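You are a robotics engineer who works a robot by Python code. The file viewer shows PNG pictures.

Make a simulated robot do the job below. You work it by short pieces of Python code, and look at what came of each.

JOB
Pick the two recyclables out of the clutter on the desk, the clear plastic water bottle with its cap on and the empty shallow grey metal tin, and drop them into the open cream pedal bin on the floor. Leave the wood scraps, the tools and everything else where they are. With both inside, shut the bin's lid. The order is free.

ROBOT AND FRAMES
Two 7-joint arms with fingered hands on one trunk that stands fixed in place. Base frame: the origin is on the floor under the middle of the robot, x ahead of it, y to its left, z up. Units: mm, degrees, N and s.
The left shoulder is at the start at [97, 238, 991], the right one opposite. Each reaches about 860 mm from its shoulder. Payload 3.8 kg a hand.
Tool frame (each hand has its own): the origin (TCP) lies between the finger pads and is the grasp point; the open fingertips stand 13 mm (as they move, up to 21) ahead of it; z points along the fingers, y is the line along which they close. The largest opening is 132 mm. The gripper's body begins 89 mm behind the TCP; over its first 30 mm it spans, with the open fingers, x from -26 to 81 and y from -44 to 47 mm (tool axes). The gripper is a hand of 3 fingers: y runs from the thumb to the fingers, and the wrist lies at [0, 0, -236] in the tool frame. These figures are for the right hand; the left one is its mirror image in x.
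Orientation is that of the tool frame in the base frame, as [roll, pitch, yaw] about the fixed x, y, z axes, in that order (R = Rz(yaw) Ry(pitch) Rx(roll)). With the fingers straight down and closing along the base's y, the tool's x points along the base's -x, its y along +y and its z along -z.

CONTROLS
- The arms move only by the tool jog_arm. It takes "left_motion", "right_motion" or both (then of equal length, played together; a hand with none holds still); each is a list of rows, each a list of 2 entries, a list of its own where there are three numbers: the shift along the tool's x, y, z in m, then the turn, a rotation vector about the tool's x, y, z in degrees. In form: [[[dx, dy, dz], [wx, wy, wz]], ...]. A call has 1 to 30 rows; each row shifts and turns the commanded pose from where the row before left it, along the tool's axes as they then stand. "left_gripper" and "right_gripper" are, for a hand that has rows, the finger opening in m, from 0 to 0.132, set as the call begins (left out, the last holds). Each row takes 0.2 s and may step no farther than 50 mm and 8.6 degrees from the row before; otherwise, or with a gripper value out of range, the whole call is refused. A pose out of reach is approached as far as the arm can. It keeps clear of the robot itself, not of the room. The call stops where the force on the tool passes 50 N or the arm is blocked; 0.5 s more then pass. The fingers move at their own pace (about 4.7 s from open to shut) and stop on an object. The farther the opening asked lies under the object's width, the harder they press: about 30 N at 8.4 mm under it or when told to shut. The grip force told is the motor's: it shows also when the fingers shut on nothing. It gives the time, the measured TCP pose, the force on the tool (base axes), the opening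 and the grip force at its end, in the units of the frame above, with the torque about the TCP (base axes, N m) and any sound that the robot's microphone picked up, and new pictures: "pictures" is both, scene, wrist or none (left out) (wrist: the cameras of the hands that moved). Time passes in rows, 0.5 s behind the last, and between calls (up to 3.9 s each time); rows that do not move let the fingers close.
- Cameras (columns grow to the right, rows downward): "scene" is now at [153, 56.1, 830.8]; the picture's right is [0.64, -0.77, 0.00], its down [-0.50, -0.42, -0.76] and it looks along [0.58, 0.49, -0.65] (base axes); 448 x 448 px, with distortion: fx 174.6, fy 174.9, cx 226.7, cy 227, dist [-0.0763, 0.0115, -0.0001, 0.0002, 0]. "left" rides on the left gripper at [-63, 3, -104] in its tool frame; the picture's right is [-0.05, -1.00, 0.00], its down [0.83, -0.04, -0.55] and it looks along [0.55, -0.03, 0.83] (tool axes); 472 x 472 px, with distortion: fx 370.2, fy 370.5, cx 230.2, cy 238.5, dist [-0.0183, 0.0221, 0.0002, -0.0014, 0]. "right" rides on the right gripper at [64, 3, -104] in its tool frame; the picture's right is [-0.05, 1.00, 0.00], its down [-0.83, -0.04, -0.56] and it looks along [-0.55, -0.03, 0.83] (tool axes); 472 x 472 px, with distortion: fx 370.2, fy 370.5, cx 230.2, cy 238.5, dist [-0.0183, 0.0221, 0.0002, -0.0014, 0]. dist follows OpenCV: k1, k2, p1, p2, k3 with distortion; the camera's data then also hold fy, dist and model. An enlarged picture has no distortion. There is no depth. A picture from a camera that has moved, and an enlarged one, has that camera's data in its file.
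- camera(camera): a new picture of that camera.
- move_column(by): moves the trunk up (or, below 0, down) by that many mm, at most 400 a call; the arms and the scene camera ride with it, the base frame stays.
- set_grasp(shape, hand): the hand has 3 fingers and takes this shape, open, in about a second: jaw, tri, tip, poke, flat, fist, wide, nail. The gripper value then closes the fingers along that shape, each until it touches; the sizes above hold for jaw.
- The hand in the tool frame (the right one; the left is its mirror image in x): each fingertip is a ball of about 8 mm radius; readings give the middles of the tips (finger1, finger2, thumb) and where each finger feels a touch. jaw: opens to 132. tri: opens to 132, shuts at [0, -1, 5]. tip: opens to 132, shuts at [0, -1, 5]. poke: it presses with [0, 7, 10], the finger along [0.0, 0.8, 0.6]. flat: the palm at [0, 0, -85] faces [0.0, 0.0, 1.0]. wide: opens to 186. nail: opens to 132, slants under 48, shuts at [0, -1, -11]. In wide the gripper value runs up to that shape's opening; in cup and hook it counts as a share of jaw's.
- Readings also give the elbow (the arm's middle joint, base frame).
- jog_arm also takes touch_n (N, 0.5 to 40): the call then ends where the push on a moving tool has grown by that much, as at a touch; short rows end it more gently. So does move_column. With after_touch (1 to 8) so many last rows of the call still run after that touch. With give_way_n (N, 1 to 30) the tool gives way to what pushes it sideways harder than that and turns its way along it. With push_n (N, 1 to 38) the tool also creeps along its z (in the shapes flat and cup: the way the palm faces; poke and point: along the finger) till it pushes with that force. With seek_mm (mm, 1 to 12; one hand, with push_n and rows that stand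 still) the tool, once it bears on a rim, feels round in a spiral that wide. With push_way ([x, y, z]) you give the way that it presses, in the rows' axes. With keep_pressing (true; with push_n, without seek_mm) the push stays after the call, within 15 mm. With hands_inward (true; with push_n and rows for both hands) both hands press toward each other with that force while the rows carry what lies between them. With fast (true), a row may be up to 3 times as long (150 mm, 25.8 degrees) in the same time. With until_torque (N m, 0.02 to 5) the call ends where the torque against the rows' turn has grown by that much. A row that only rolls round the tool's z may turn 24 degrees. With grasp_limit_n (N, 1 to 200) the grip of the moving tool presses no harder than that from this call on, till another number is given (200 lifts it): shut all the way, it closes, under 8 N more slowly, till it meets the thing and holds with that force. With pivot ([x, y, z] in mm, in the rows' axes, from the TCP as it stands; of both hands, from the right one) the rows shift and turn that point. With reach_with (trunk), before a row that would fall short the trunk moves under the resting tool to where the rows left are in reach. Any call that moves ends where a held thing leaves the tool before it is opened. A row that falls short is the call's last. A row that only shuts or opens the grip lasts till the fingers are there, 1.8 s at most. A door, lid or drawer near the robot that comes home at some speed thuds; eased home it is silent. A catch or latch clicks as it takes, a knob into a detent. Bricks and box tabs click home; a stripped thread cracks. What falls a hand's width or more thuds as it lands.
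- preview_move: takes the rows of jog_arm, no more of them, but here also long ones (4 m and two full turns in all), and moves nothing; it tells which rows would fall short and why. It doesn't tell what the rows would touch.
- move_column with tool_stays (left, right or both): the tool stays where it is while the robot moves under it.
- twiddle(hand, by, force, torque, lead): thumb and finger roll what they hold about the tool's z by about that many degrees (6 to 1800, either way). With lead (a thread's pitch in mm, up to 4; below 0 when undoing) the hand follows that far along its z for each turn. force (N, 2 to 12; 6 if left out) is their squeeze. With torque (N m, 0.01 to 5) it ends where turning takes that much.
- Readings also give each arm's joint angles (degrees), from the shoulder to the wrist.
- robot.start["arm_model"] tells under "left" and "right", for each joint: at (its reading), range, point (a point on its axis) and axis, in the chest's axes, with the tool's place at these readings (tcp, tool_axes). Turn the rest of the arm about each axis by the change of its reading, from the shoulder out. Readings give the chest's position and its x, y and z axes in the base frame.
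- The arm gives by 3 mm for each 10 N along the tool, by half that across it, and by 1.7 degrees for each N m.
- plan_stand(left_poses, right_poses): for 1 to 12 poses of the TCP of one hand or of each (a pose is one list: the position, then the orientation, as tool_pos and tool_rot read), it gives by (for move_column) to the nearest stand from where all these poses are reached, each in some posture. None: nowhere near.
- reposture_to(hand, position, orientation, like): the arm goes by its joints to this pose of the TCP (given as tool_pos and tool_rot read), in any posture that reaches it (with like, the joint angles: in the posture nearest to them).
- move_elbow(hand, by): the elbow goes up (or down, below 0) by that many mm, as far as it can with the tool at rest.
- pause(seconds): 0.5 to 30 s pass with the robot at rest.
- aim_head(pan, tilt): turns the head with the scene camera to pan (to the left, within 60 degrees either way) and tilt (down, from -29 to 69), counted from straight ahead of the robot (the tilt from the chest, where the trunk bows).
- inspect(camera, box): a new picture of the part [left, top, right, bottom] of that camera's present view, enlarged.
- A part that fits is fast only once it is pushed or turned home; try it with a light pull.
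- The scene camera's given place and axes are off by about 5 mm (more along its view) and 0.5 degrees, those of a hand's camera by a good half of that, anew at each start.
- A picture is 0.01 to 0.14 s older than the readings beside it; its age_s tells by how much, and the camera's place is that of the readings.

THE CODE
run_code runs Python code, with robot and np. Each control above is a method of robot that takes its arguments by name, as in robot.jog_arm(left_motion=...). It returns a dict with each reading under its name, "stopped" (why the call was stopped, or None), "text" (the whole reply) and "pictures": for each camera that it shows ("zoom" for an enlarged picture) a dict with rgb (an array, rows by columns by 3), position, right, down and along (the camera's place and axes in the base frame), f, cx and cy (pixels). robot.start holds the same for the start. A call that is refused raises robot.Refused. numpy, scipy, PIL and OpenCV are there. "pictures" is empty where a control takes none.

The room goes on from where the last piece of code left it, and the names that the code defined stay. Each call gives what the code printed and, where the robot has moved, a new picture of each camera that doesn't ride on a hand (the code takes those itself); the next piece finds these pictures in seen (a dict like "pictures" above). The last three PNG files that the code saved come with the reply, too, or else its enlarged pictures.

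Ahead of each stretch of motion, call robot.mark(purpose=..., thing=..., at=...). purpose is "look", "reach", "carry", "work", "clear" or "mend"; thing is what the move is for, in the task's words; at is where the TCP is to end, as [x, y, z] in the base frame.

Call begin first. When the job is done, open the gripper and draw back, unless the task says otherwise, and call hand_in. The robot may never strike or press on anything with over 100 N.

Request:
begin()

```text
The code runs in /workdir/runs/start0.
t: 0.0
left_tool_pos: [310.2, 401.6, 1066.2]
left_tool_rot: [-180.0, 0.1, 180.0]
left_force: [0.7, 0.3, -0.4]
left_torque: [-0.01, 0.0, 0.02]
left_grip_width: 132.2
left_gripper_force: 0.1
left_shape: jaw
left_fingertips: [[-12.7, 74.0, 4.8], [11.5, 73.8, 5.6], [0.1, -75.5, 4.2]]
left_joint angles: [74.9, 143.3, -18.3, 108.3, -39.7, 104.1, -72.1]
left_elbow: [35.8, 470.2, 1208.5]
right_tool_pos: [474.6, 5.2, 979.1]
right_tool_rot: [179.9, 0.0, 180.0]
right_force: [-0.4, -0.3, -0.1]
right_torque: [0.01, -0.01, 0.02]
right_grip_width: 131.8
right_gripper_force: 0.0
right_shape: jaw
right_fingertips: [[11.9, 73.8, 4.8], [-11.9, 74.5, 5.3], [-0.1, -74.5, 4.3]]
right_joint angles: [130.8, 38.0, -53.5, 88.0, 101.7, -115.2, -6.1]
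right_elbow: [415.7, -258.1, 1084.8]
trunk travel left (down, up): [-298.0, 183.0]
chest position: [55.3, 0.6, 1000.5]
chest axes: [[0.8422, 0.0, -0.5392], [0.0, 1.0, 0.0], [0.5392, 0.0, 0.8422]]
head pan, tilt: [39.9, 40.5]
at 0 s; pictures: scene
```

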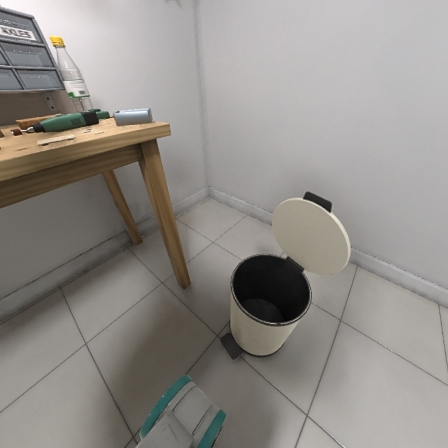

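```python
import json
s=robot.start
for k,v in s.items():
    if k not in('pictures',): print(k, v)
p=s['pictures']['scene']
print({k:v for k,v in p.items() if k!='rgb'})
from PIL import Image
Image.fromarray(p['rgb']).resize((1344,1344),Image.LANCZOS).save('s0.png')
```

```text
stopped None
text t: 0.0
left_tool_pos: [310.2, 401.6, 1066.2]
left_tool_rot: [-180.0, 0.1, 180.0]
left_force: [0.7, 0.3, -0.4]
left_torque: [-0.01, 0.0, 0.02]
left_grip_width: 132.2
left_gripper_force: 0.1
left_shape: jaw
left_fingertips: [[-12.7, 74.0, 4.8], [11.5, 73.8, 5.6], [0.1, -75.5, 4.2]]
left_joint angles: [74.9, 143.3, -18.3, 108.3, -39.7, 104.1, -72.1]
left_elbow: [35.8, 470.2, 1208.5]
right_tool_pos: [474.6, 5.2, 979.1]
right_tool_rot: [179.9, 0.0, 180.0]
right_force: [-0.4, -0.3, -0.1]
right_torque: [0.01, -0.01, 0.02]
right_grip_width: 131.8
right_gripper_force: 0.0
right_shape: jaw
right_fingertips: [[11.9, 73.8, 4.8], [-11.9, 74.5, 5.3], [-0.1, -74.5, 4.3]]
right_joint angles: [130.8, 38.0, -53.5, 88.0, 101.7, -115.2, -6.1]
right_elbow: [415.7, -258.1, 1084.8]
trunk travel left (down, up): [-298.0, 183.0]
chest position: [55.3, 0.6, 1000.5]
chest axes: [[0.8422, 0.0, -0.5392], [0.0, 1.0, 0.0], [0.5392, 0.0, 0.8422]]
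head pan, tilt: [39.9, 40.5]
t 0.0
left_tool_pos [310.2, 401.6, 1066.2]
left_tool_rot [-180.0, 0.1, 180.0]
left_force [0.7, 0.3, -0.4]
left_torque [-0.01, 0.0, 0.02]
left_grip_width 132.2
left_gripper_force 0.1
left_shape jaw
left_fingertips [[-12.7, 74.0, 4.8], [11.5, 73.8, 5.6], [0.1, -75.5, 4.2]]
left_joint angles [74.9, 143.3, -18.3, 108.3, -39.7, 104.1, -72.1]
left_elbow [35.8, 470.2, 1208.5]
right_tool_pos [474.6, 5.2, 979.1]
right_tool_rot [179.9, 0.0, 180.0]
right_force [-0.4, -0.3, -0.1]
right_torque [0.01, -0.01, 0.02]
right_grip_width 131.8
right_gripper_force 0.0
right_shape jaw
right_fingertips [[11.9, 73.8, 4.8], [-11.9, 74.5, 5.3], [-0.1, -74.5, 4.3]]
right_joint angles [130.8, 38.0, -53.5, 88.0, 101.7, -115.2, -6.1]
right_elbow [415.7, -258.1, 1084.8]
trunk travel left (down, up) [-298.0, 183.0]
chest position [55.3, 0.6, 1000.5]
chest axes [[0.8422, 0.0, -0.5392], [0.0, 1.0, 0.0], [0.5392, 0.0, 0.8422]]
head pan, tilt [39.9, 40.5]
arm_model {'left': {'at': [74.92, 143.34, -18.26, 108.26, -39.74, 104.14, -72.06], 'range': [[-66.0, 170.0], [-23.0, 147.0], [-147.0, 147.0], [2.0, 144.0], [-164.0, 164.0], [-115.0, 115.0], [-172.0, 172.0]], 'point': [[20.0, 173.9, 0.0], [39.7, 238.4, 14.4], [-15.4, 308.7, 51.7], [-129.4, 470.3, 164.3], [-79.4, 461.6, 250.1], [51.1, 401.2, 392.5], [80.8, 401.2, 346.2]], 'axis': [[0.0, -0.9553, -0.2955], [0.2601, -0.2853, 0.9224], [0.5696, -0.7261, -0.3852], [0.6589, 0.6835, -0.3141], [-0.6451, 0.2986, -0.7033], [0.2593, 0.9514, 0.1661], [-0.5394, 0.0, 0.842]], 'slides': [False, False, False, False, False, False, False], 'tcp': [178.6, 401.2, 193.5], 'tool_axes': [[-0.842, -0.0001, -0.5394], [-0.0001, 1.0, -0.0001], [0.5394, 0.0, -0.842]]}, 'right': {'at': [130.8, 38.01, -53.49, 87.97, 101.66, -115.17, -6.14], 'range': [[-66.0,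 170.0], [-23.0, 147.0], [-147.0, 147.0], [2.0, 144.0], [-164.0, 164.0], [-115.0, 115.0], [-172.0, 172.0]], 'point': [[20.0, -173.9, 0.0], [35.4, -232.9, 32.2], [103.9, -248.3, 98.8], [258.5, -257.4, 265.6], [265.6, -177.4, 324.7], [235.7, 4.7, 407.8], [265.4, 4.7, 361.5]], 'axis': [[0.0, -0.9553, 0.2955], [0.6534, -0.2237, -0.7232], [0.7076, -0.1591, 0.6885], [-0.6852, -0.3923, 0.6137], [-0.1473, 0.8998, 0.4107], [0.8371, -0.1078, 0.5364], [0.5395, 0.0001, -0.842]], 'slides': [False, False, False, False, False, False, False], 'tcp': [363.3, 4.7, 208.8], 'tool_axes': [[-0.842, 0.0008, -0.5395], [0.0007, 1.0, 0.0005], [0.5395, 0.0001, -0.842]]}}
{'position': array([153. ,  56.1, 830.8]), 'right': array([ 0.642 , -0.7667,  0.    ]), 'down': array([-0.4979, -0.4169, -0.7604]), 'along': array([ 0.583 ,  0.4882, -0.6494]), 'f': 174.6, 'cx': 226.7, 'cy': 227.0, 'fy': 174.9, 'dist': array([-0.0763,  0.0115, -0.0001,  0.0002,  0.    ]), 'model': 'radial', 'age_s': 0.029}
at 0 s; pictures: s0.png
```

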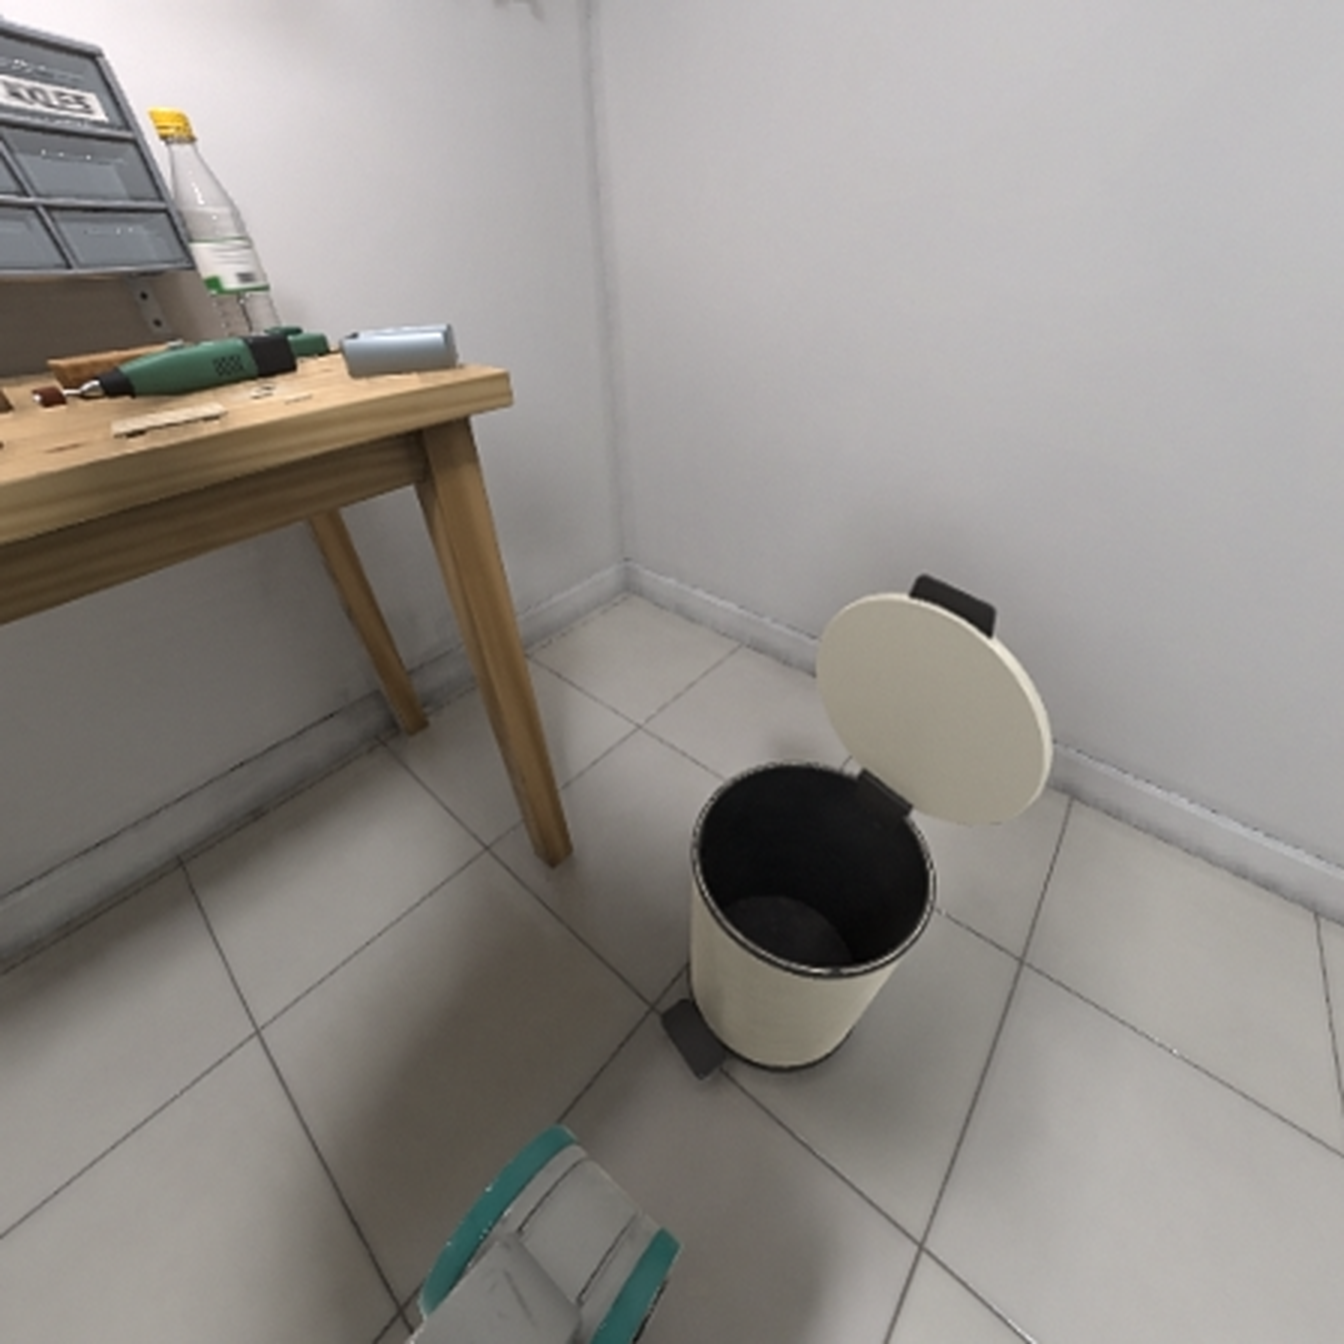

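```python
import cv2
from scipy.spatial.transform import Rotation as Rot
def save(p,name,k=2):
    im=Image.fromarray(p['rgb']); im.resize((im.width*k,im.height*k),Image.LANCZOS).save(name)
def meta(p): return {k:v for k,v in p.items() if k!='rgb'}
def ray(p,u,v):
    K=np.array([[p['f'],0,p['cx']],[0,p.get('fy',p['f']),p['cy']],[0,0,1.]])
    d=p.get('dist',None)
    if d is None: d=np.zeros(5)
    x=cv2.undistortPointsIter(np.array([[[u,v]]],float),K,np.array(d,float),None,None,(3,100,1e-9))[0,0]
    r=x[0]*np.array(p['right'])+x[1]*np.array(p['down'])+np.array(p['along'])
    return np.array(p['position'],float), r/np.linalg.norm(r)
def onz(p,u,v,z):
    o,r=ray(p,u,v); return o+r*(z-o[2])/r[2]
def proj(p,X):
    X=np.atleast_2d(np.array(X,float))-np.array(p['position'])
    Xc=np.stack([X@np.array(p['right']),X@np.array(p['down']),X@np.array(p['along'])],1)
    K=np.array([[p['f'],0,p['cx']],[0,p.get('fy',p['f']),p['cy']],[0,0,1.]])
    d=p.get('dist',None)
    if d is None: d=np.zeros(5)
    return cv2.projectPoints(Xc,np.zeros(3),np.zeros(3),K,np.array(d,float))[0][:,0]
def tri(*rs):
    A=np.zeros((3,3));b=np.zeros(3)
    for o,r in rs:
        M=np.eye(3)-np.outer(r,r);A+=M;b+=M@o
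    X=np.linalg.solve(A,b)
    return X,[round(float(np.linalg.norm(np.cross(X-o,r))),1) for o,r in rs]
S0=robot.start['pictures']['scene']
L0=robot.camera(camera='left')['pictures']['left']
R0=robot.camera(camera='right')['pictures']['right']
print(meta(L0));print(meta(R0))
save(L0,'l0.png');save(R0,'r0.png')
```

```text
{'position': array([ 373.6,  404.1, 1172.2]), 'right': array([ 5.260e-02, -9.986e-01, -2.000e-04]), 'down': array([-0.8306, -0.0438,  0.5552]), 'along': array([-0.5545, -0.0291, -0.8317]), 'f': 370.2, 'cx': 230.2, 'cy': 238.5, 'fy': 370.5, 'dist': array([-0.0183,  0.0221,  0.0002, -0.0014,  0.    ]), 'model': 'radial', 'age_s': 0.039}
{'position': array([ 410.6,   10.2, 1084. ]), 'right': array([5.160e-02, 9.987e-01, 7.000e-04]), 'down': array([ 0.8293, -0.0432,  0.5571]), 'along': array([ 0.5563, -0.0281, -0.8305]), 'f': 370.2, 'cx': 230.2, 'cy': 238.5, 'fy': 370.5, 'dist': array([-0.0183,  0.0221,  0.0002, -0.0014,  0.    ]), 'model': 'radial', 'age_s': 0.047}
at 0 s; pictures: l0.png, r0.png
```

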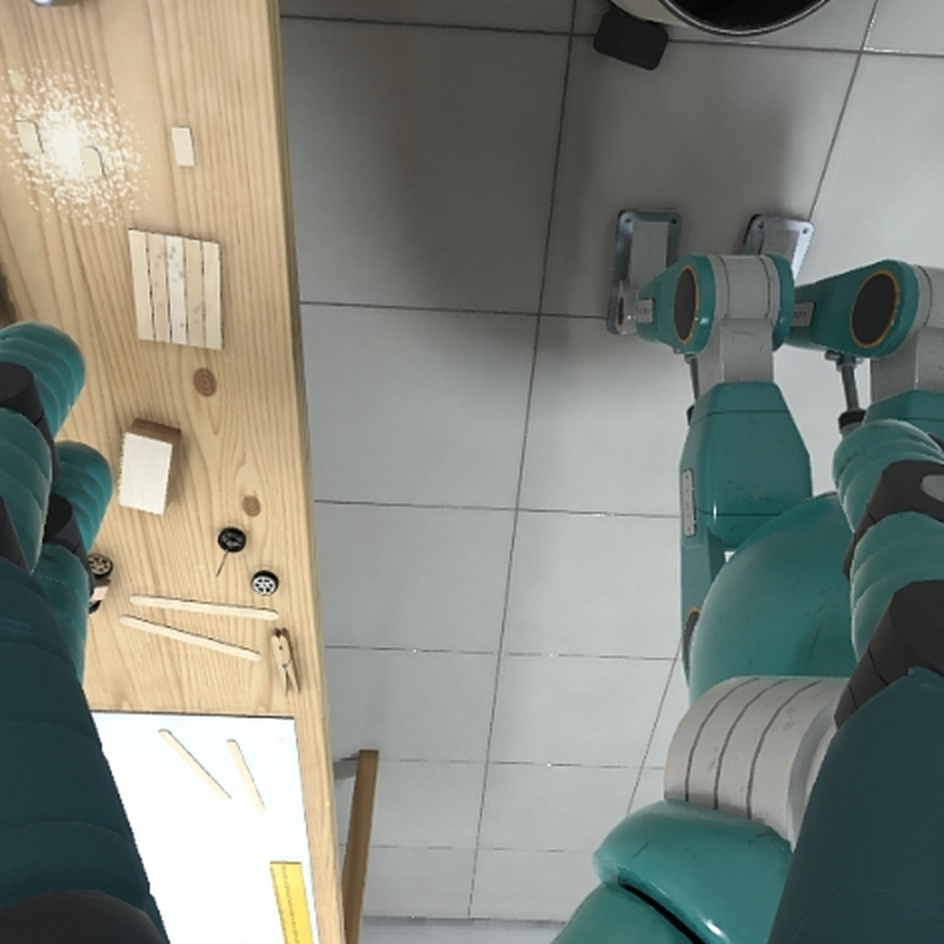

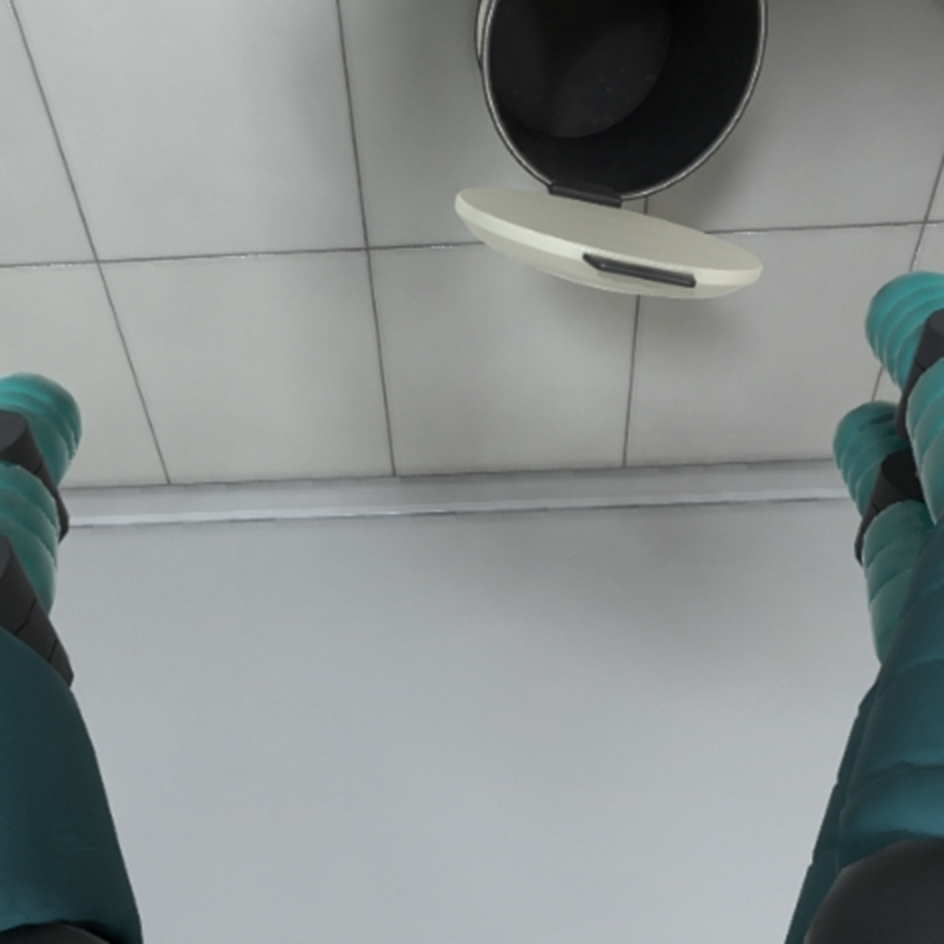

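```python
Z1=robot.inspect(camera='scene',box=[0,20,180,200])['pictures']['zoom']
Z2=robot.inspect(camera='scene',box=[100,85,180,165])['pictures']['zoom']
Z3=robot.inspect(camera='scene',box=[195,180,380,365])['pictures']['zoom']
for z in (Z1,Z2,Z3): print(z['rgb'].shape,meta(z))
save(Z1,'z1.png');save(Z2,'z2.png');save(Z3,'z3.png')
```

```text
(448, 448, 3) {'position': array([153. ,  56.1, 830.8]), 'right': array([ 0.642 , -0.7667,  0.    ]), 'down': array([-0.4979, -0.4169, -0.7604]), 'along': array([ 0.583 ,  0.4882, -0.6494]), 'f': 369.4, 'cx': 547.5, 'cy': 501.4, 'age_s': 0.029}
(448, 448, 3) {'position': array([153. ,  56.1, 830.8]), 'right': array([ 0.642 , -0.7667,  0.    ]), 'down': array([-0.4979, -0.4169, -0.7604]), 'along': array([ 0.583 ,  0.4882, -0.6494]), 'f': 849.2, 'cx': 676.2, 'cy': 753.8, 'age_s': 0.029}
(448, 448, 3) {'position': array([153. ,  56.1, 830.8]), 'right': array([ 0.642 , -0.7667,  0.    ]), 'down': array([-0.4979, -0.4169, -0.7604]), 'along': array([ 0.583 ,  0.4882, -0.6494]), 'f': 385.3, 'cx': 73.6, 'cy': 110.8, 'age_s': 0.029}
at 0 s; pictures: z1.png, z2.png, z3.png
```

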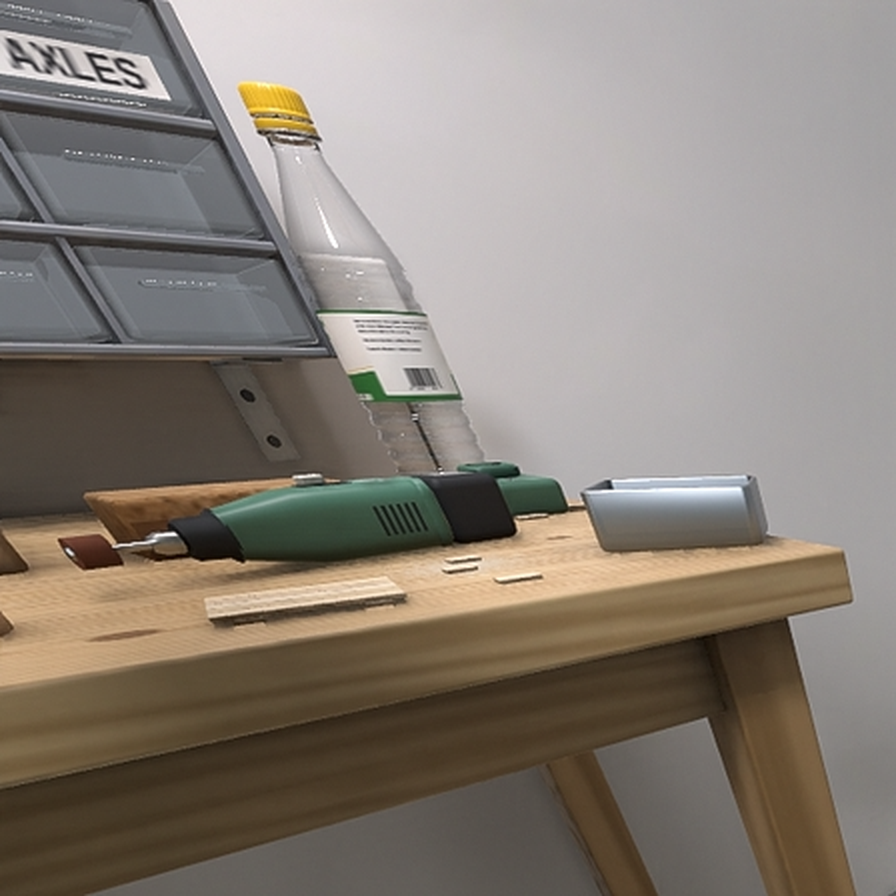

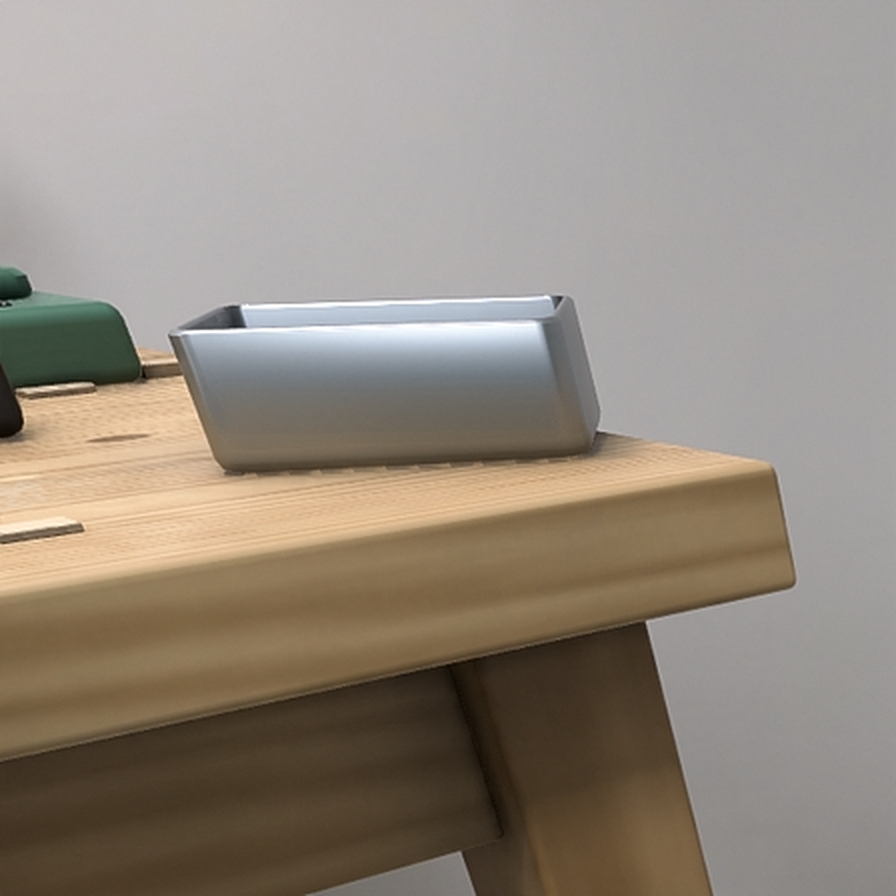

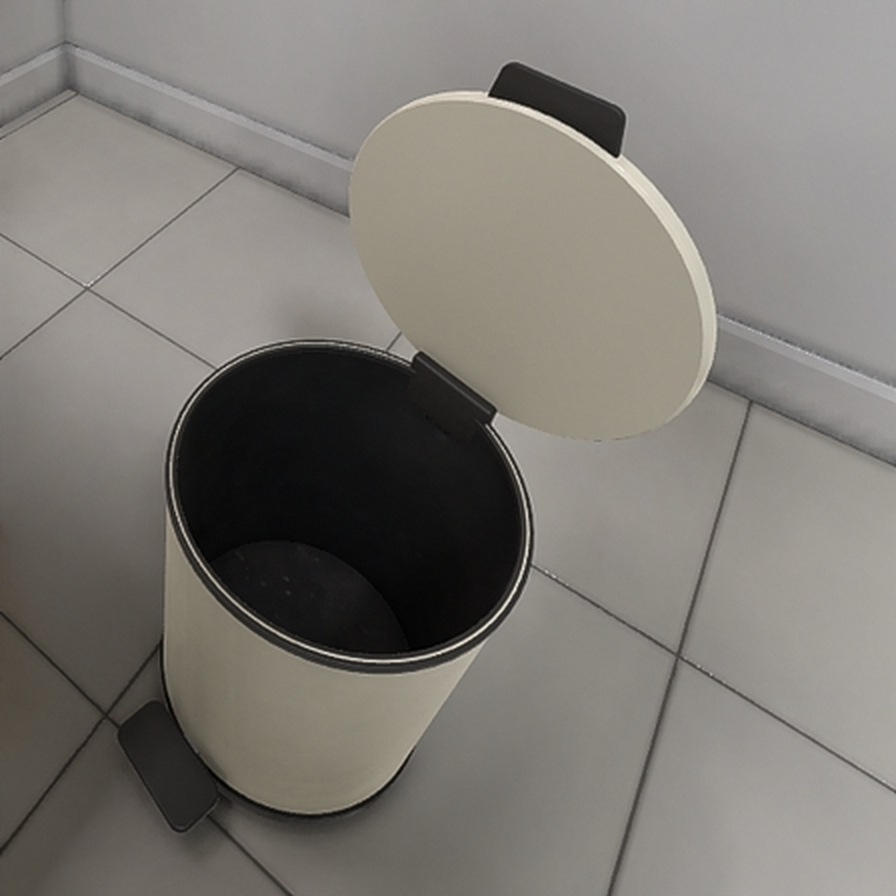

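```python
ZR=robot.inspect(camera='right',box=[215,0,395,180])['pictures']['zoom']
ZL=robot.inspect(camera='left',box=[0,0,190,190])['pictures']['zoom']
Z4=robot.inspect(camera='scene',box=[30,85,120,175])['pictures']['zoom']
save(ZR,'z1.png');save(ZL,'z2.png');save(Z4,'z3.png')
```

```text
at 0 s; pictures: z1.png, z2.png, z3.png
```

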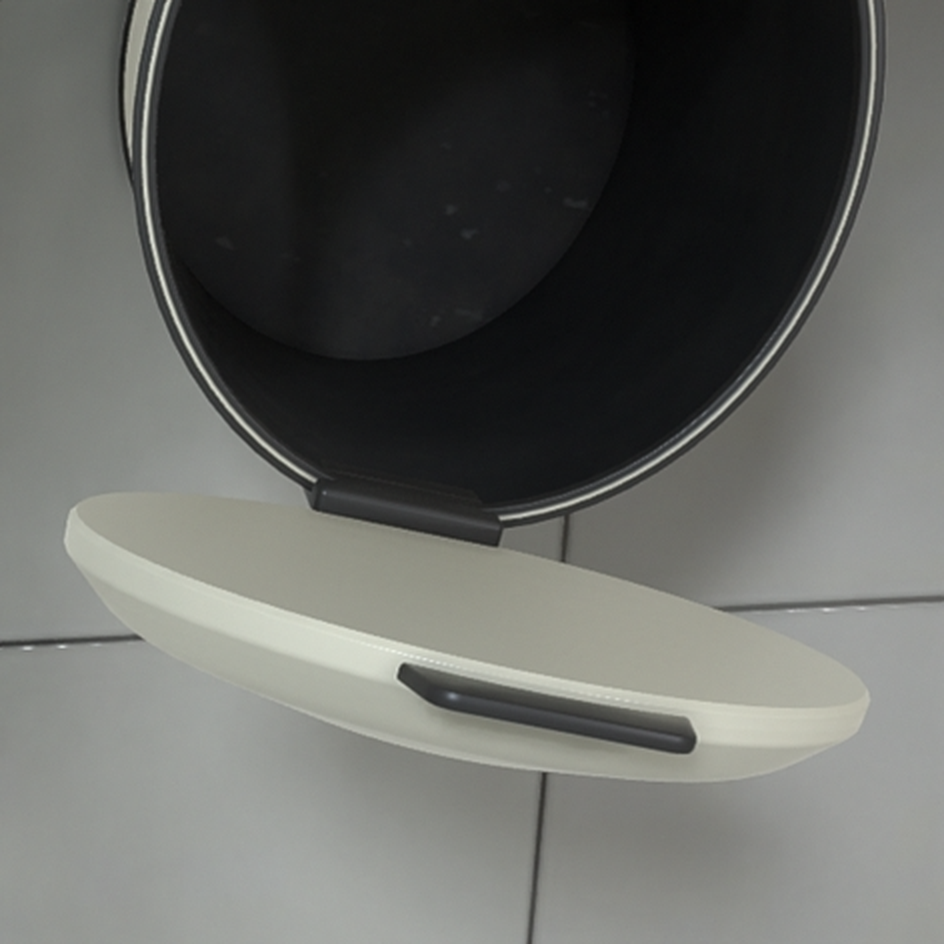

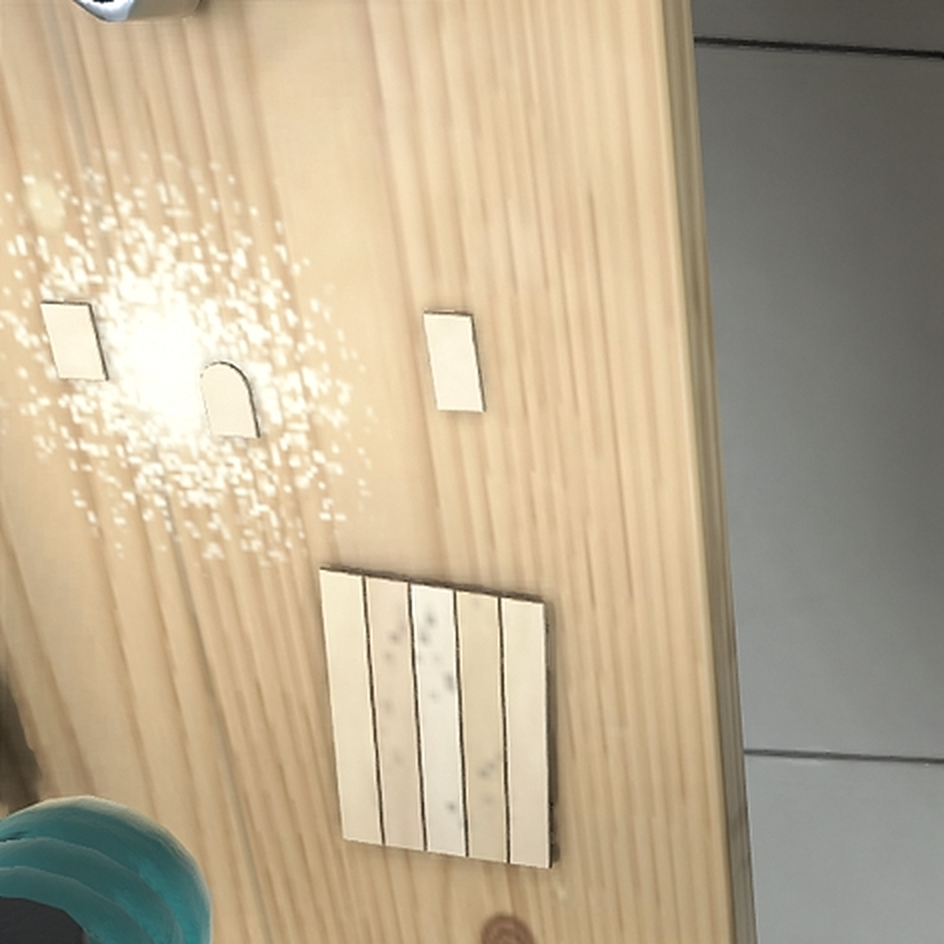

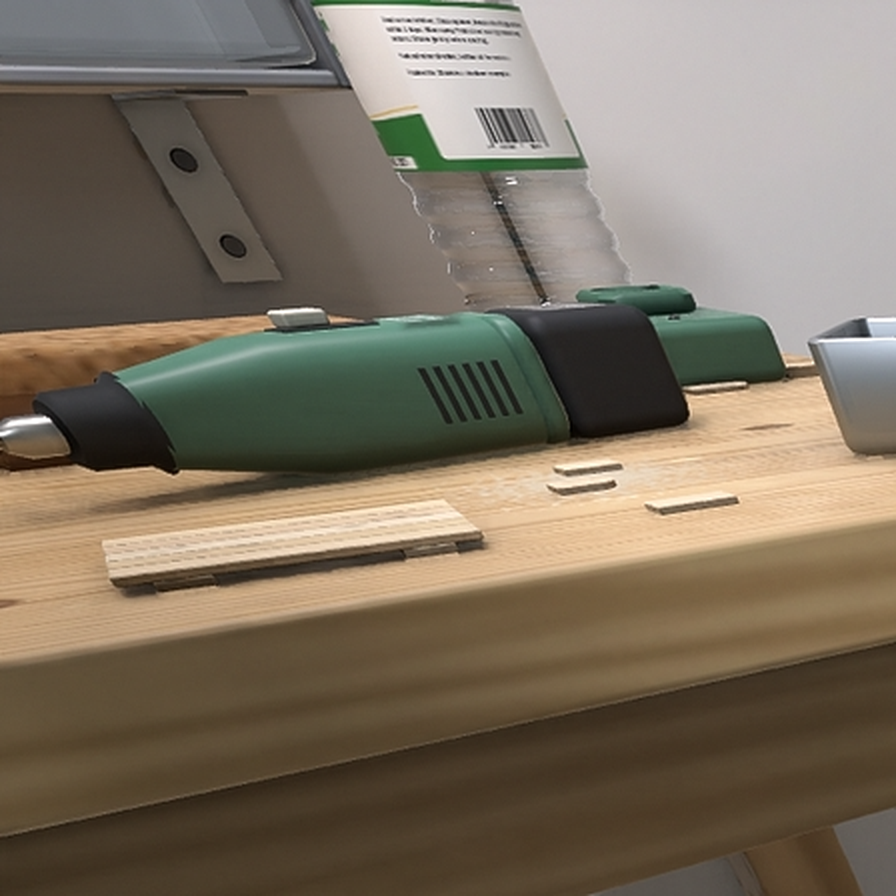

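```python
np.set_printoptions(precision=1,suppress=True)
def r2(p,u,v,k=2): return ray(p,(u+.5)/k-.5,(v+.5)/k-.5)
def z2(p,u,v,z,k=2): return onz(p,(u+.5)/k-.5,(v+.5)/k-.5,z)
print('raft')
for a,b in [((482,533),(546,602)),((109,579),(551,866)),((103,541),(344,838)),((444,500),(321,570)),((737,494),(470,314)),((655,507),(484,410))]:
    print(tri(r2(Z4,*a),r2(ZL,*b)))
print('hinge')
print(tri(r2(Z3,419,354),r2(ZR,500,520)))
print(tri(r2(Z3,496,407),r2(ZR,320,487)))
print('tab')
print(tri(r2(Z3,489,95),r2(ZR,688,718)))
print(tri(r2(Z3,617,157),r2(ZR,402,664)))
print(tri(r2(Z3,568,84),r2(ZR,568,718)))
print('floor check')
print(z2(Z3,680,656,0), z2(R0,366,247,0))
print(z2(Z3,107,717,0), z2(L0,571,33,0))
```

```text
raft
(array([242.6, 533.7, 753.5]), [3.1, 3.1])
(array([177.2, 540.5, 753.7]), [3.4, 3.4])
(array([182.4, 590.1, 753.6]), [3.0, 3.0])
(array([247.4, 583.2, 753.9]), [3.0, 3.0])
(array([302.1, 542.4, 752.7]), [2.9, 2.9])
(array([282.7, 542.5, 752.3]), [3.4, 3.4])
hinge
(array([586. , 148.1, 365.4]), [4.2, 4.2])
(array([569.8,  83.1, 371.7]), [4.0, 4.0])
tab
(array([582. , 156.5, 594.6]), [2.2, 2.2])
(array([563.9,  81.7, 594.7]), [2.8, 2.8])
(array([570.8, 118.2, 621.8]), [3.1, 3.1])
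floor check
[ 728.3 -156.8    0. ] [ 725.1 -143.8    0. ]
[320.5 246.6   0. ] [327.3 250.9   0. ]
at 0 s; pictures: none, as the robot has not moved
```

```python
from scipy.optimize import least_squares
rimS=[(170,480),(178,432),(215,376),(260,351),(310,343),(360,347),(400,358),(505,441),(526,490),(529,530),(515,585),(480,630),(430,657),(380,663),(330,657),(280,638),(230,601),(195,555),(176,515)]
rimR=[(160,10),(146,90),(145,170),(160,270),(200,370),(250,437),(300,475),(520,519),(600,494),(680,443),(760,360),(820,265),(860,150),(873,50)]
def res(x):
    out=[]
    for p,pts in((Z3,rimS),(ZR,rimR)):
        for u,v in pts:
            X=z2(p,u,v,x[2]); out.append(np.hypot(X[0]-x[0],X[1]-x[1])-x[3])
    return out
f=least_squares(res,[470,140,360,110]);print(f.x,np.array(f.fun))
# lid's inner face
lidS=[(349,205),(362,152),(400,113),(450,99),(500,103),(560,127),(620,170),(670,230),(700,300),(702,360),(680,412),(640,436),(600,441),(540,432),(400,330),(370,282)]
lidR=[(77,510),(100,495),(150,492),(250,502),(600,571),(700,603),(800,646),(868,693),(830,706),(750,707),(600,693),(450,660),(300,620),(200,585),(120,548)]
def lres(x):
    c=x[:3];yaw,el=np.radians(x[3:5]);n=np.array([np.cos(yaw)*np.cos(el),np.sin(yaw)*np.cos(el),np.sin(el)])
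    a=np.cross(n,[0,0,1]);a/=np.linalg.norm(a);b=np.cross(n,a)
    t=np.linspace(0,2*np.pi,3000);P=c+x[5]*(np.outer(np.cos(t),a)+np.outer(np.sin(t),b))
    out=[]
    for p,pts in((Z3,lidS),(ZR,lidR)):
        q=proj(p,P)*2+.5
        for u,v in pts: out.append(np.min(np.hypot(q[:,0]-u,q[:,1]-v)))
    return out
g=least_squares(lres,[575,118,480,-13,0.5,115],diff_step=1e-3);print(g.x,np.array(g.fun))
print('tin')
for uv in[(224,470),(588,452),(600,428)]: print(z2(Z2,*uv,750))
for zz in (780,785,788):
  print(zz,[z2(Z2,*uv,zz) for uv in[(172,334),(552,320),(568,295),(228,305)]])
print('desk corner',z2(Z2,774,463,750),z2(Z2,0,600,750),z2(Z2,140,347,750))
print(z2(ZL,120,20,785),z2(ZL,665,20,750),z2(ZL,730,920,750))
print('bottle')
for uv in[(268,84),(238,88),(303,95),(413,402),(358,402),(464,400)]:
    o,r=r2(Z1,*uv);print(uv,np.degrees(np.arctan2(r[1],r[0])),[o+r*(y-o[1])/r[1] for y in(700,750,800)])
```

```text
[469.3 144.6 343.8 121.6] [-1.8 -4.2 -4.1 -3.8 -3.7 -1.7  1.2  6.5  5.6  3.7  2.4  2.8  3.5  3.1
  3.1  2.8  1.3 -0.8 -1.  -5.  -5.9 -6.6 -6.  -4.1 -2.2 -1.8  2.1  2.8
  2.3  1.7  2.2  2.6  3.1]
[579.3 117.2 473.4 -13.4   5.2 125.9] [ 3.1  6.4  5.9  3.2  0.6  0.3  1.4  1.6  1.6  1.3  5.   3.9  2.   2.
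  1.3  2.2 14.6  2.2  1.2  1.   4.6  2.8  1.9  5.7  0.1  0.8  5.3  1.6
  0.6  4.4 10.1]
tin
[354.6 604.3 750. ]
[429.2 556.2 750. ]
[452.7 588.8 750. ]
780 [array([350.4, 593.7, 780. ]), array([424.8, 549.7, 780. ]), array([459.8, 601.2, 780. ]), array([387.1, 648.4, 780. ])]
785 [array([331. , 540.8, 785. ]), array([398.1, 501.1, 785. ]), array([429.6, 547.5, 785. ]), array([364.1, 590.1, 785. ])]
788 [array([319.3, 509. , 788. ]), array([382., 472., 788.]), array([411.5, 515.3, 788. ]), array([350.3, 555.1, 788. ])]
desk corner [451.5 504.  750. ] [265.4 495.9 750. ] [442.9 879.8 750. ]
[355.3 585.8 785. ] [359.2 496.3 750. ] [166.7 497.5 750. ]
bottle
(268, 84) 75.4723058335254 [array([319.9, 700. , 933.2]), array([332.8, 750. , 941.2]), array([345.8, 800. , 949.1])]
(238, 88) 76.50421118602506 [array([307.5, 700. , 930.3]), array([319.5, 750. , 938. ]), array([331.5, 800. , 945.7])]
(303, 95) 74.47502777445384 [array([331.9, 700. , 931.6]), array([345.8, 750. , 939.4]), array([359.7, 800. , 947.3])]
(413, 402) 75.57075353409458 [array([318.7, 700. , 818. ]), array([331.5, 750. , 817. ]), array([344.4, 800. , 816. ])]
(358, 402) 77.69778754884693 [array([293.4, 700. , 818.5]), array([304.3, 750. , 817.5]), array([315.2, 800. , 816.5])]
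(464, 400) 73.45575276522698 [array([344.3, 700. , 818.5]), array([359.1, 750. , 817.5]), array([374. , 800. , 816.5])]
at 0 s; pictures: none, as the robot has not moved
```

```python
from scipy.spatial.transform import Slerp
def RM(rpy): return Rot.from_euler('xyz',rpy,degrees=True)
def rpy(R): return [float(a) for a in R.as_euler('xyz',degrees=True)]
def frame(z,y):
    z=np.array(z,float);z/=np.linalg.norm(z);y=np.array(y,float);y-=z*(y@z);y/=np.linalg.norm(y)
    return Rot.from_matrix(np.stack([np.cross(y,z),y,z],1))
st=dict(robot.start)
def pose(h): return np.array(st[h+'_tool_pos'],float),RM(st[h+'_tool_rot'])
def dense(wps,blend=60):
    # polyline through poses, corners rounded by quadratic Bezier
    P=[np.array(w[0],float) for w in wps];Rs=[w[1] for w in wps]
    def mix(a,b,t): return (a[0]+(b[0]-a[0])*t, a[1]*Rot.from_rotvec((a[1].inv()*b[1]).as_rotvec()*t))
    W=list(zip(P,Rs));out=[W[0]];cur=W[0]
    bl=blend if hasattr(blend,'__len__') else [blend]*(len(W)-2)
    for i in range(1,len(W)-1):
        l0=np.linalg.norm(P[i]-P[i-1]);l1=np.linalg.norm(P[i+1]-P[i])
        a=mix(W[i],W[i-1],min(.5 if i>1 else .8,bl[i-1]/max(l0,1e-6)));b=mix(W[i],W[i+1],min(.5 if i<len(W)-2 else .8,bl[i-1]/max(l1,1e-6)))
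        out+=[mix(cur,a,t) for t in np.linspace(0,1,30)[1:]]
        out+=[mix(mix(a,W[i],t),mix(W[i],b,t),t) for t in np.linspace(0,1,30)[1:]]
        cur=b
    out+=[mix(cur,W[-1],t) for t in np.linspace(0,1,30)[1:]]
    return out
def sample(D,v=42,w=7.0,ramp=2):
    c=[0]
    for a,b in zip(D[:-1],D[1:]):
        c.append(c[-1]+max(np.linalg.norm(b[0]-a[0])/v,np.degrees((a[1].inv()*b[1]).magnitude())/w,1e-7))
    c=np.array(c);n=max(2,int(np.ceil(c[-1])))
    while True:
        sp=np.array([min(1,(i+1)/(ramp+1),(n-i)/(ramp+1)) for i in range(n)])
        if sp.sum()>=c[-1]:break
        n+=1
    s=np.minimum(np.cumsum(sp)/sp.sum()*c[-1],c[-1])
    P=np.array([d[0] for d in D]);sl=Slerp(c,Rot.concatenate([d[1] for d in D]))
    return [D[0]]+[(np.array([np.interp(x,c,P[:,k]) for k in range(3)]),sl(x)) for x in s]
def torows(Q):
    return [[[float(x) for x in a[1].inv().apply(b[0]-a[0])/1000],[float(x) for x in (a[1].inv()*b[1]).as_rotvec(degrees=True)]] for a,b in zip(Q[:-1],Q[1:])]
def plan(h,wps,blend=60,v=42,w=7.0,ramp=2,start=None):
    return torows(sample(dense([start or pose(h)]+list(wps),blend),v,w,ramp))
def show(r,h):
    print('t',r.get('t'),'stopped',r['stopped'])
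    for k in r:
        if k.startswith(h+'_') or k in('sound','sounds','chest position'): print(' ',k,r[k])
def jog(h,rows,grip=None,**kw):
    a={h+'_motion':rows}
    if grip is not None:a[h+'_gripper']=grip
    r=robot.jog_arm(**a,**kw);st.update(r)
    print('\n'.join(l for l in r['text'].split('\n') if not l.startswith('right_' if h=='left' else 'left_')))
    return r
ZERO=[[0,0,0],[0,0,0]]
def hd(a): return np.array([np.cos(np.radians(a)),np.sin(np.radians(a)),0])
Rtin=frame([0,0,-1],hd(57))
rows=plan('left',[([402,594,890],Rtin)])
print(len(rows));print(robot.preview_move(left_motion=rows)['text'])
Q=[pose('left'),(np.array([402,594,890.]),Rtin),(np.array([404,598,776.]),Rtin),(np.array([404,598,860.]),Rtin),(np.array([440,300,830.]),Rtin),(np.array([450,160,650.]),Rtin),(np.array([460,148,330.]),Rtin)]
print(robot.preview_move(left_motion=torows(Q))['text'])
```

```text
9
every row is in reach
left fingertips at the last pose, as now bent (base frame): [[452.0, 649.0, 885.0], [432.0, 662.0, 885.0], [361.0, 531.0, 886.0]]
every row is in reach
left fingertips at the last pose, as now bent (base frame): [[509.0, 203.0, 325.0], [489.0, 216.0, 325.0], [418.0, 85.0, 326.0]]
at 0 s; pictures: scene
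```

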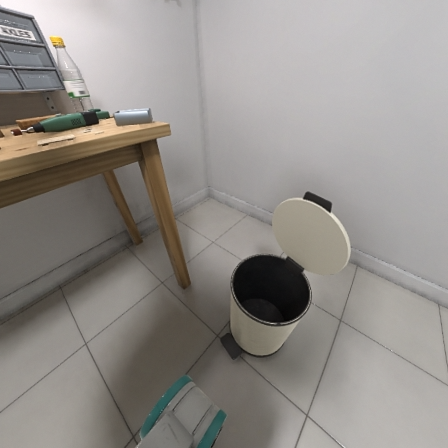

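```python
robot.mark(purpose='reach',thing='grey metal tin',at=[404,598,776])
r=jog('left',plan('left',[([398,585,965],frame([0,0,-1],hd(60))),([402,594,895],Rtin)],blend=70),grip=0.1,pictures='both')
L1=r['pictures']['left'];save(L1,'l1.png')
```

```text
t: 2.3
left_tool_pos: [399.3, 593.0, 894.2]
left_tool_rot: [180.0, 0.1, 146.9]
left_force: [0.0, -0.4, -0.1]
left_torque: [0.01, -0.02, 0.04]
left_grip_width: 99.0
left_gripper_force: 0.1
left_shape: jaw
left_fingertips: [[-11.9, 58.3, 5.8], [12.7, 58.3, 5.7], [-0.7, -59.8, 4.1]]
left_joint angles: [78.6, 124.4, -53.4, 88.4, -63.7, 87.2, -130.2]
left_elbow: [106.4, 529.3, 1132.5]
left joints allow a turn about the tool's z of: [40.0, -320.0]
trunk travel left (down, up): [-298.0, 183.0]
chest position: [55.1, 0.5, 1000.6]
chest axes: [[0.8423, 0.0, -0.539], [0.0, 1.0, 0.0001], [0.539, -0.0001, 0.8423]]
head pan, tilt: [39.9, 40.5]
at 2 s; pictures: scene, l1.png
```

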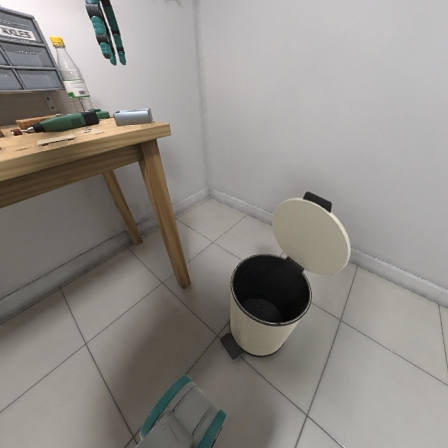

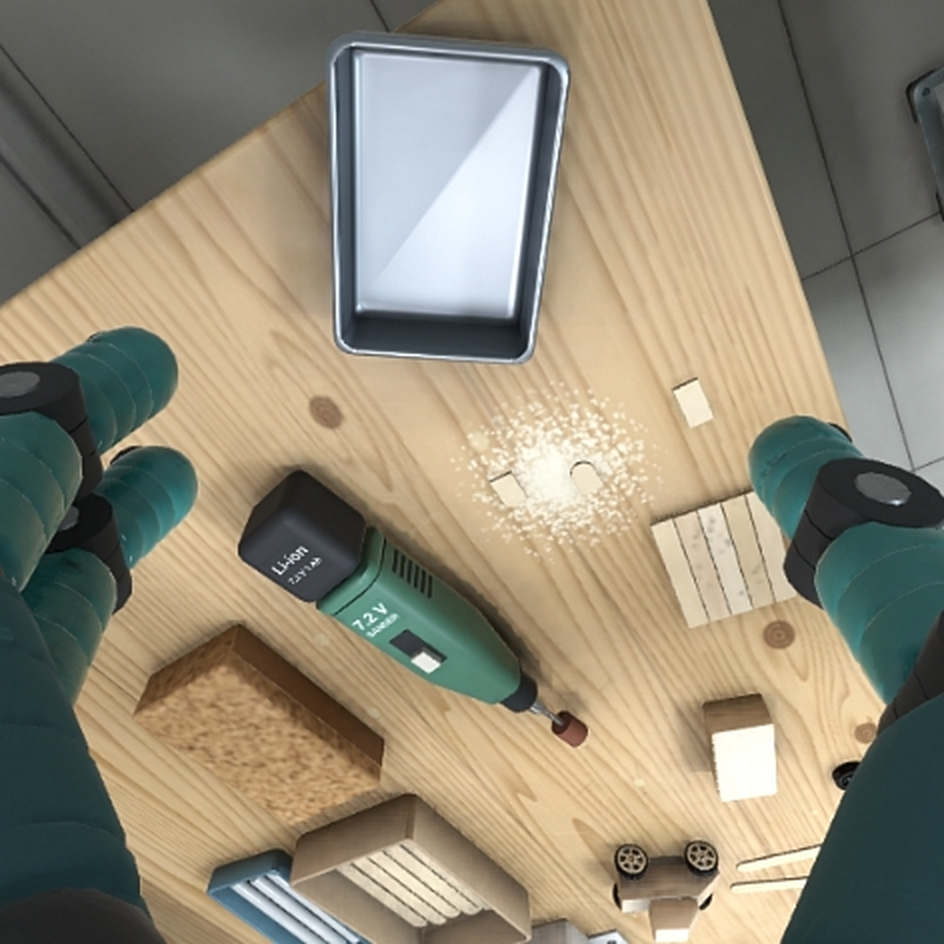

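```python
print(meta(L1))
print(tri(r2(L1,651,525),r2(ZL,321,570)),tri(r2(L1,689,627),r2(ZL,344,838)),tri(r2(L1,714,417),r2(ZL,484,410)))
print(tri(r2(L1,651,525),r2(Z4,444,500)),tri(r2(L1,689,627),r2(Z4,103,541)))
print('tin corner',tri(r2(L1,530,358),r2(Z2,176,334)),tri(r2(L1,566,55),r2(Z2,548,320)))
for zz in(778,782):
    c=[z2(L1,*uv,zz) for uv in[(326,30),(573,50),(532,364),(335,353)]]
    print(np.array(c),np.mean(c,0))
    print([round(float(np.linalg.norm(c[i]-c[(i+1)%4])),1) for i in range(4)],[round(float(np.degrees(np.arctan2(*(c[i]-c[(i+1)%4])[[1,0]]))),1) for i in range(4)])
print('sander',[z2(L1,*uv,785) for uv in[(240,545),(290,487),(310,600),(520,700)]])
print('cork',[z2(L1,*uv,780) for uv in[(137,712),(225,655),(380,778)]])
print('edge',z2(L1,0,303,750),z2(L1,450,5,750))
```

```text
{'position': array([ 454.6,  560.5, 1000. ]), 'right': array([-0.5, -0.9, -0. ]), 'down': array([-0.7,  0.4,  0.6]), 'along': array([-0.5,  0.3, -0.8]), 'f': 370.2, 'cx': 230.2, 'cy': 238.5, 'fy': 370.5, 'dist': array([-0.,  0.,  0., -0.,  0.]), 'model': 'radial', 'age_s': 0.043}
(array([247.9, 585.9, 747.3]), [1.0, 1.0]) (array([182.2, 593. , 747.5]), [1.1, 1.1]) (array([283.7, 544.5, 745.2]), [1.2, 1.2])
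(array([247.6, 587. , 752.6]), [3.0, 3.0]) (array([181.9, 594. , 752.2]), [3.0, 3.0])
tin corner (array([353.5, 592.9, 778.8]), [2.6, 2.6]) (array([425.3, 546. , 780.1]), [3.2, 3.2])
[[463.9 595.4 778. ]
 [428.  542.2 778. ]
 [353.7 592.3 778. ]
 [389.1 645.8 778. ]] [408.7 593.9 778. ]
[64.1, 89.6, 64.2, 90.2] [56.0, -34.0, -123.5, 146.0]
[[463.7 594.8 782. ]
 [428.5 542.5 782. ]
 [355.5 591.7 782. ]
 [390.3 644.3 782. ]] [409.5 593.3 782. ]
[63.0, 88.0, 63.0, 88.5] [56.0, -34.0, -123.5, 146.0]
sander [array([345.8, 718.6, 785. ]), array([357.4, 686.5, 785. ]), array([310.5, 712.6, 785. ]), array([216.8, 668.6, 785. ])]
cork [array([290.9, 825.3, 780. ]), array([299.7, 766.5, 780. ]), array([194.6, 757.2, 780. ])]
edge [455.4 747.3 750. ] [452.3 565.5 750. ]
at 2 s; pictures: none, as the robot has not moved
```

```python
Rtin=frame([0,0,-1],hd(56))
robot.mark(purpose='reach',thing='grey metal tin',at=[408.5,593.7,771])
r=jog('left',plan('left',[([408.5,593.7,825],Rtin),([408.5,593.7,771],Rtin)],blend=30,v=32),grip=0.086,pictures='wrist')
L2=r['pictures']['left'];save(L2,'l1.png')
```

```text
t: 4.0
left_tool_pos: [410.6, 594.7, 771.2]
left_tool_rot: [-180.0, 0.0, 146.2]
left_force: [0.4, 0.4, 1.1]
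left_torque: [0.01, 0.0, 0.01]
left_grip_width: 85.5
left_gripper_force: 0.1
left_shape: jaw
left_fingertips: [[-11.8, 51.5, 4.9], [12.3, 50.3, 5.3], [0.2, -51.6, 3.7]]
left_joint angles: [71.6, 118.5, -63.2, 91.7, -65.6, 68.2, -129.8]
left_elbow: [132.0, 538.4, 1103.1]
left joints allow a turn about the tool's z of: [40.0, -300.0]
trunk travel left (down, up): [-298.0, 183.0]
chest position: [55.2, 0.6, 1000.6]
chest axes: [[0.8423, 0.0, -0.5391], [0.0, 1.0, 0.0], [0.5391, 0.0, 0.8423]]
head pan, tilt: [39.9, 40.5]
at 4 s; pictures: scene, l1.png
```

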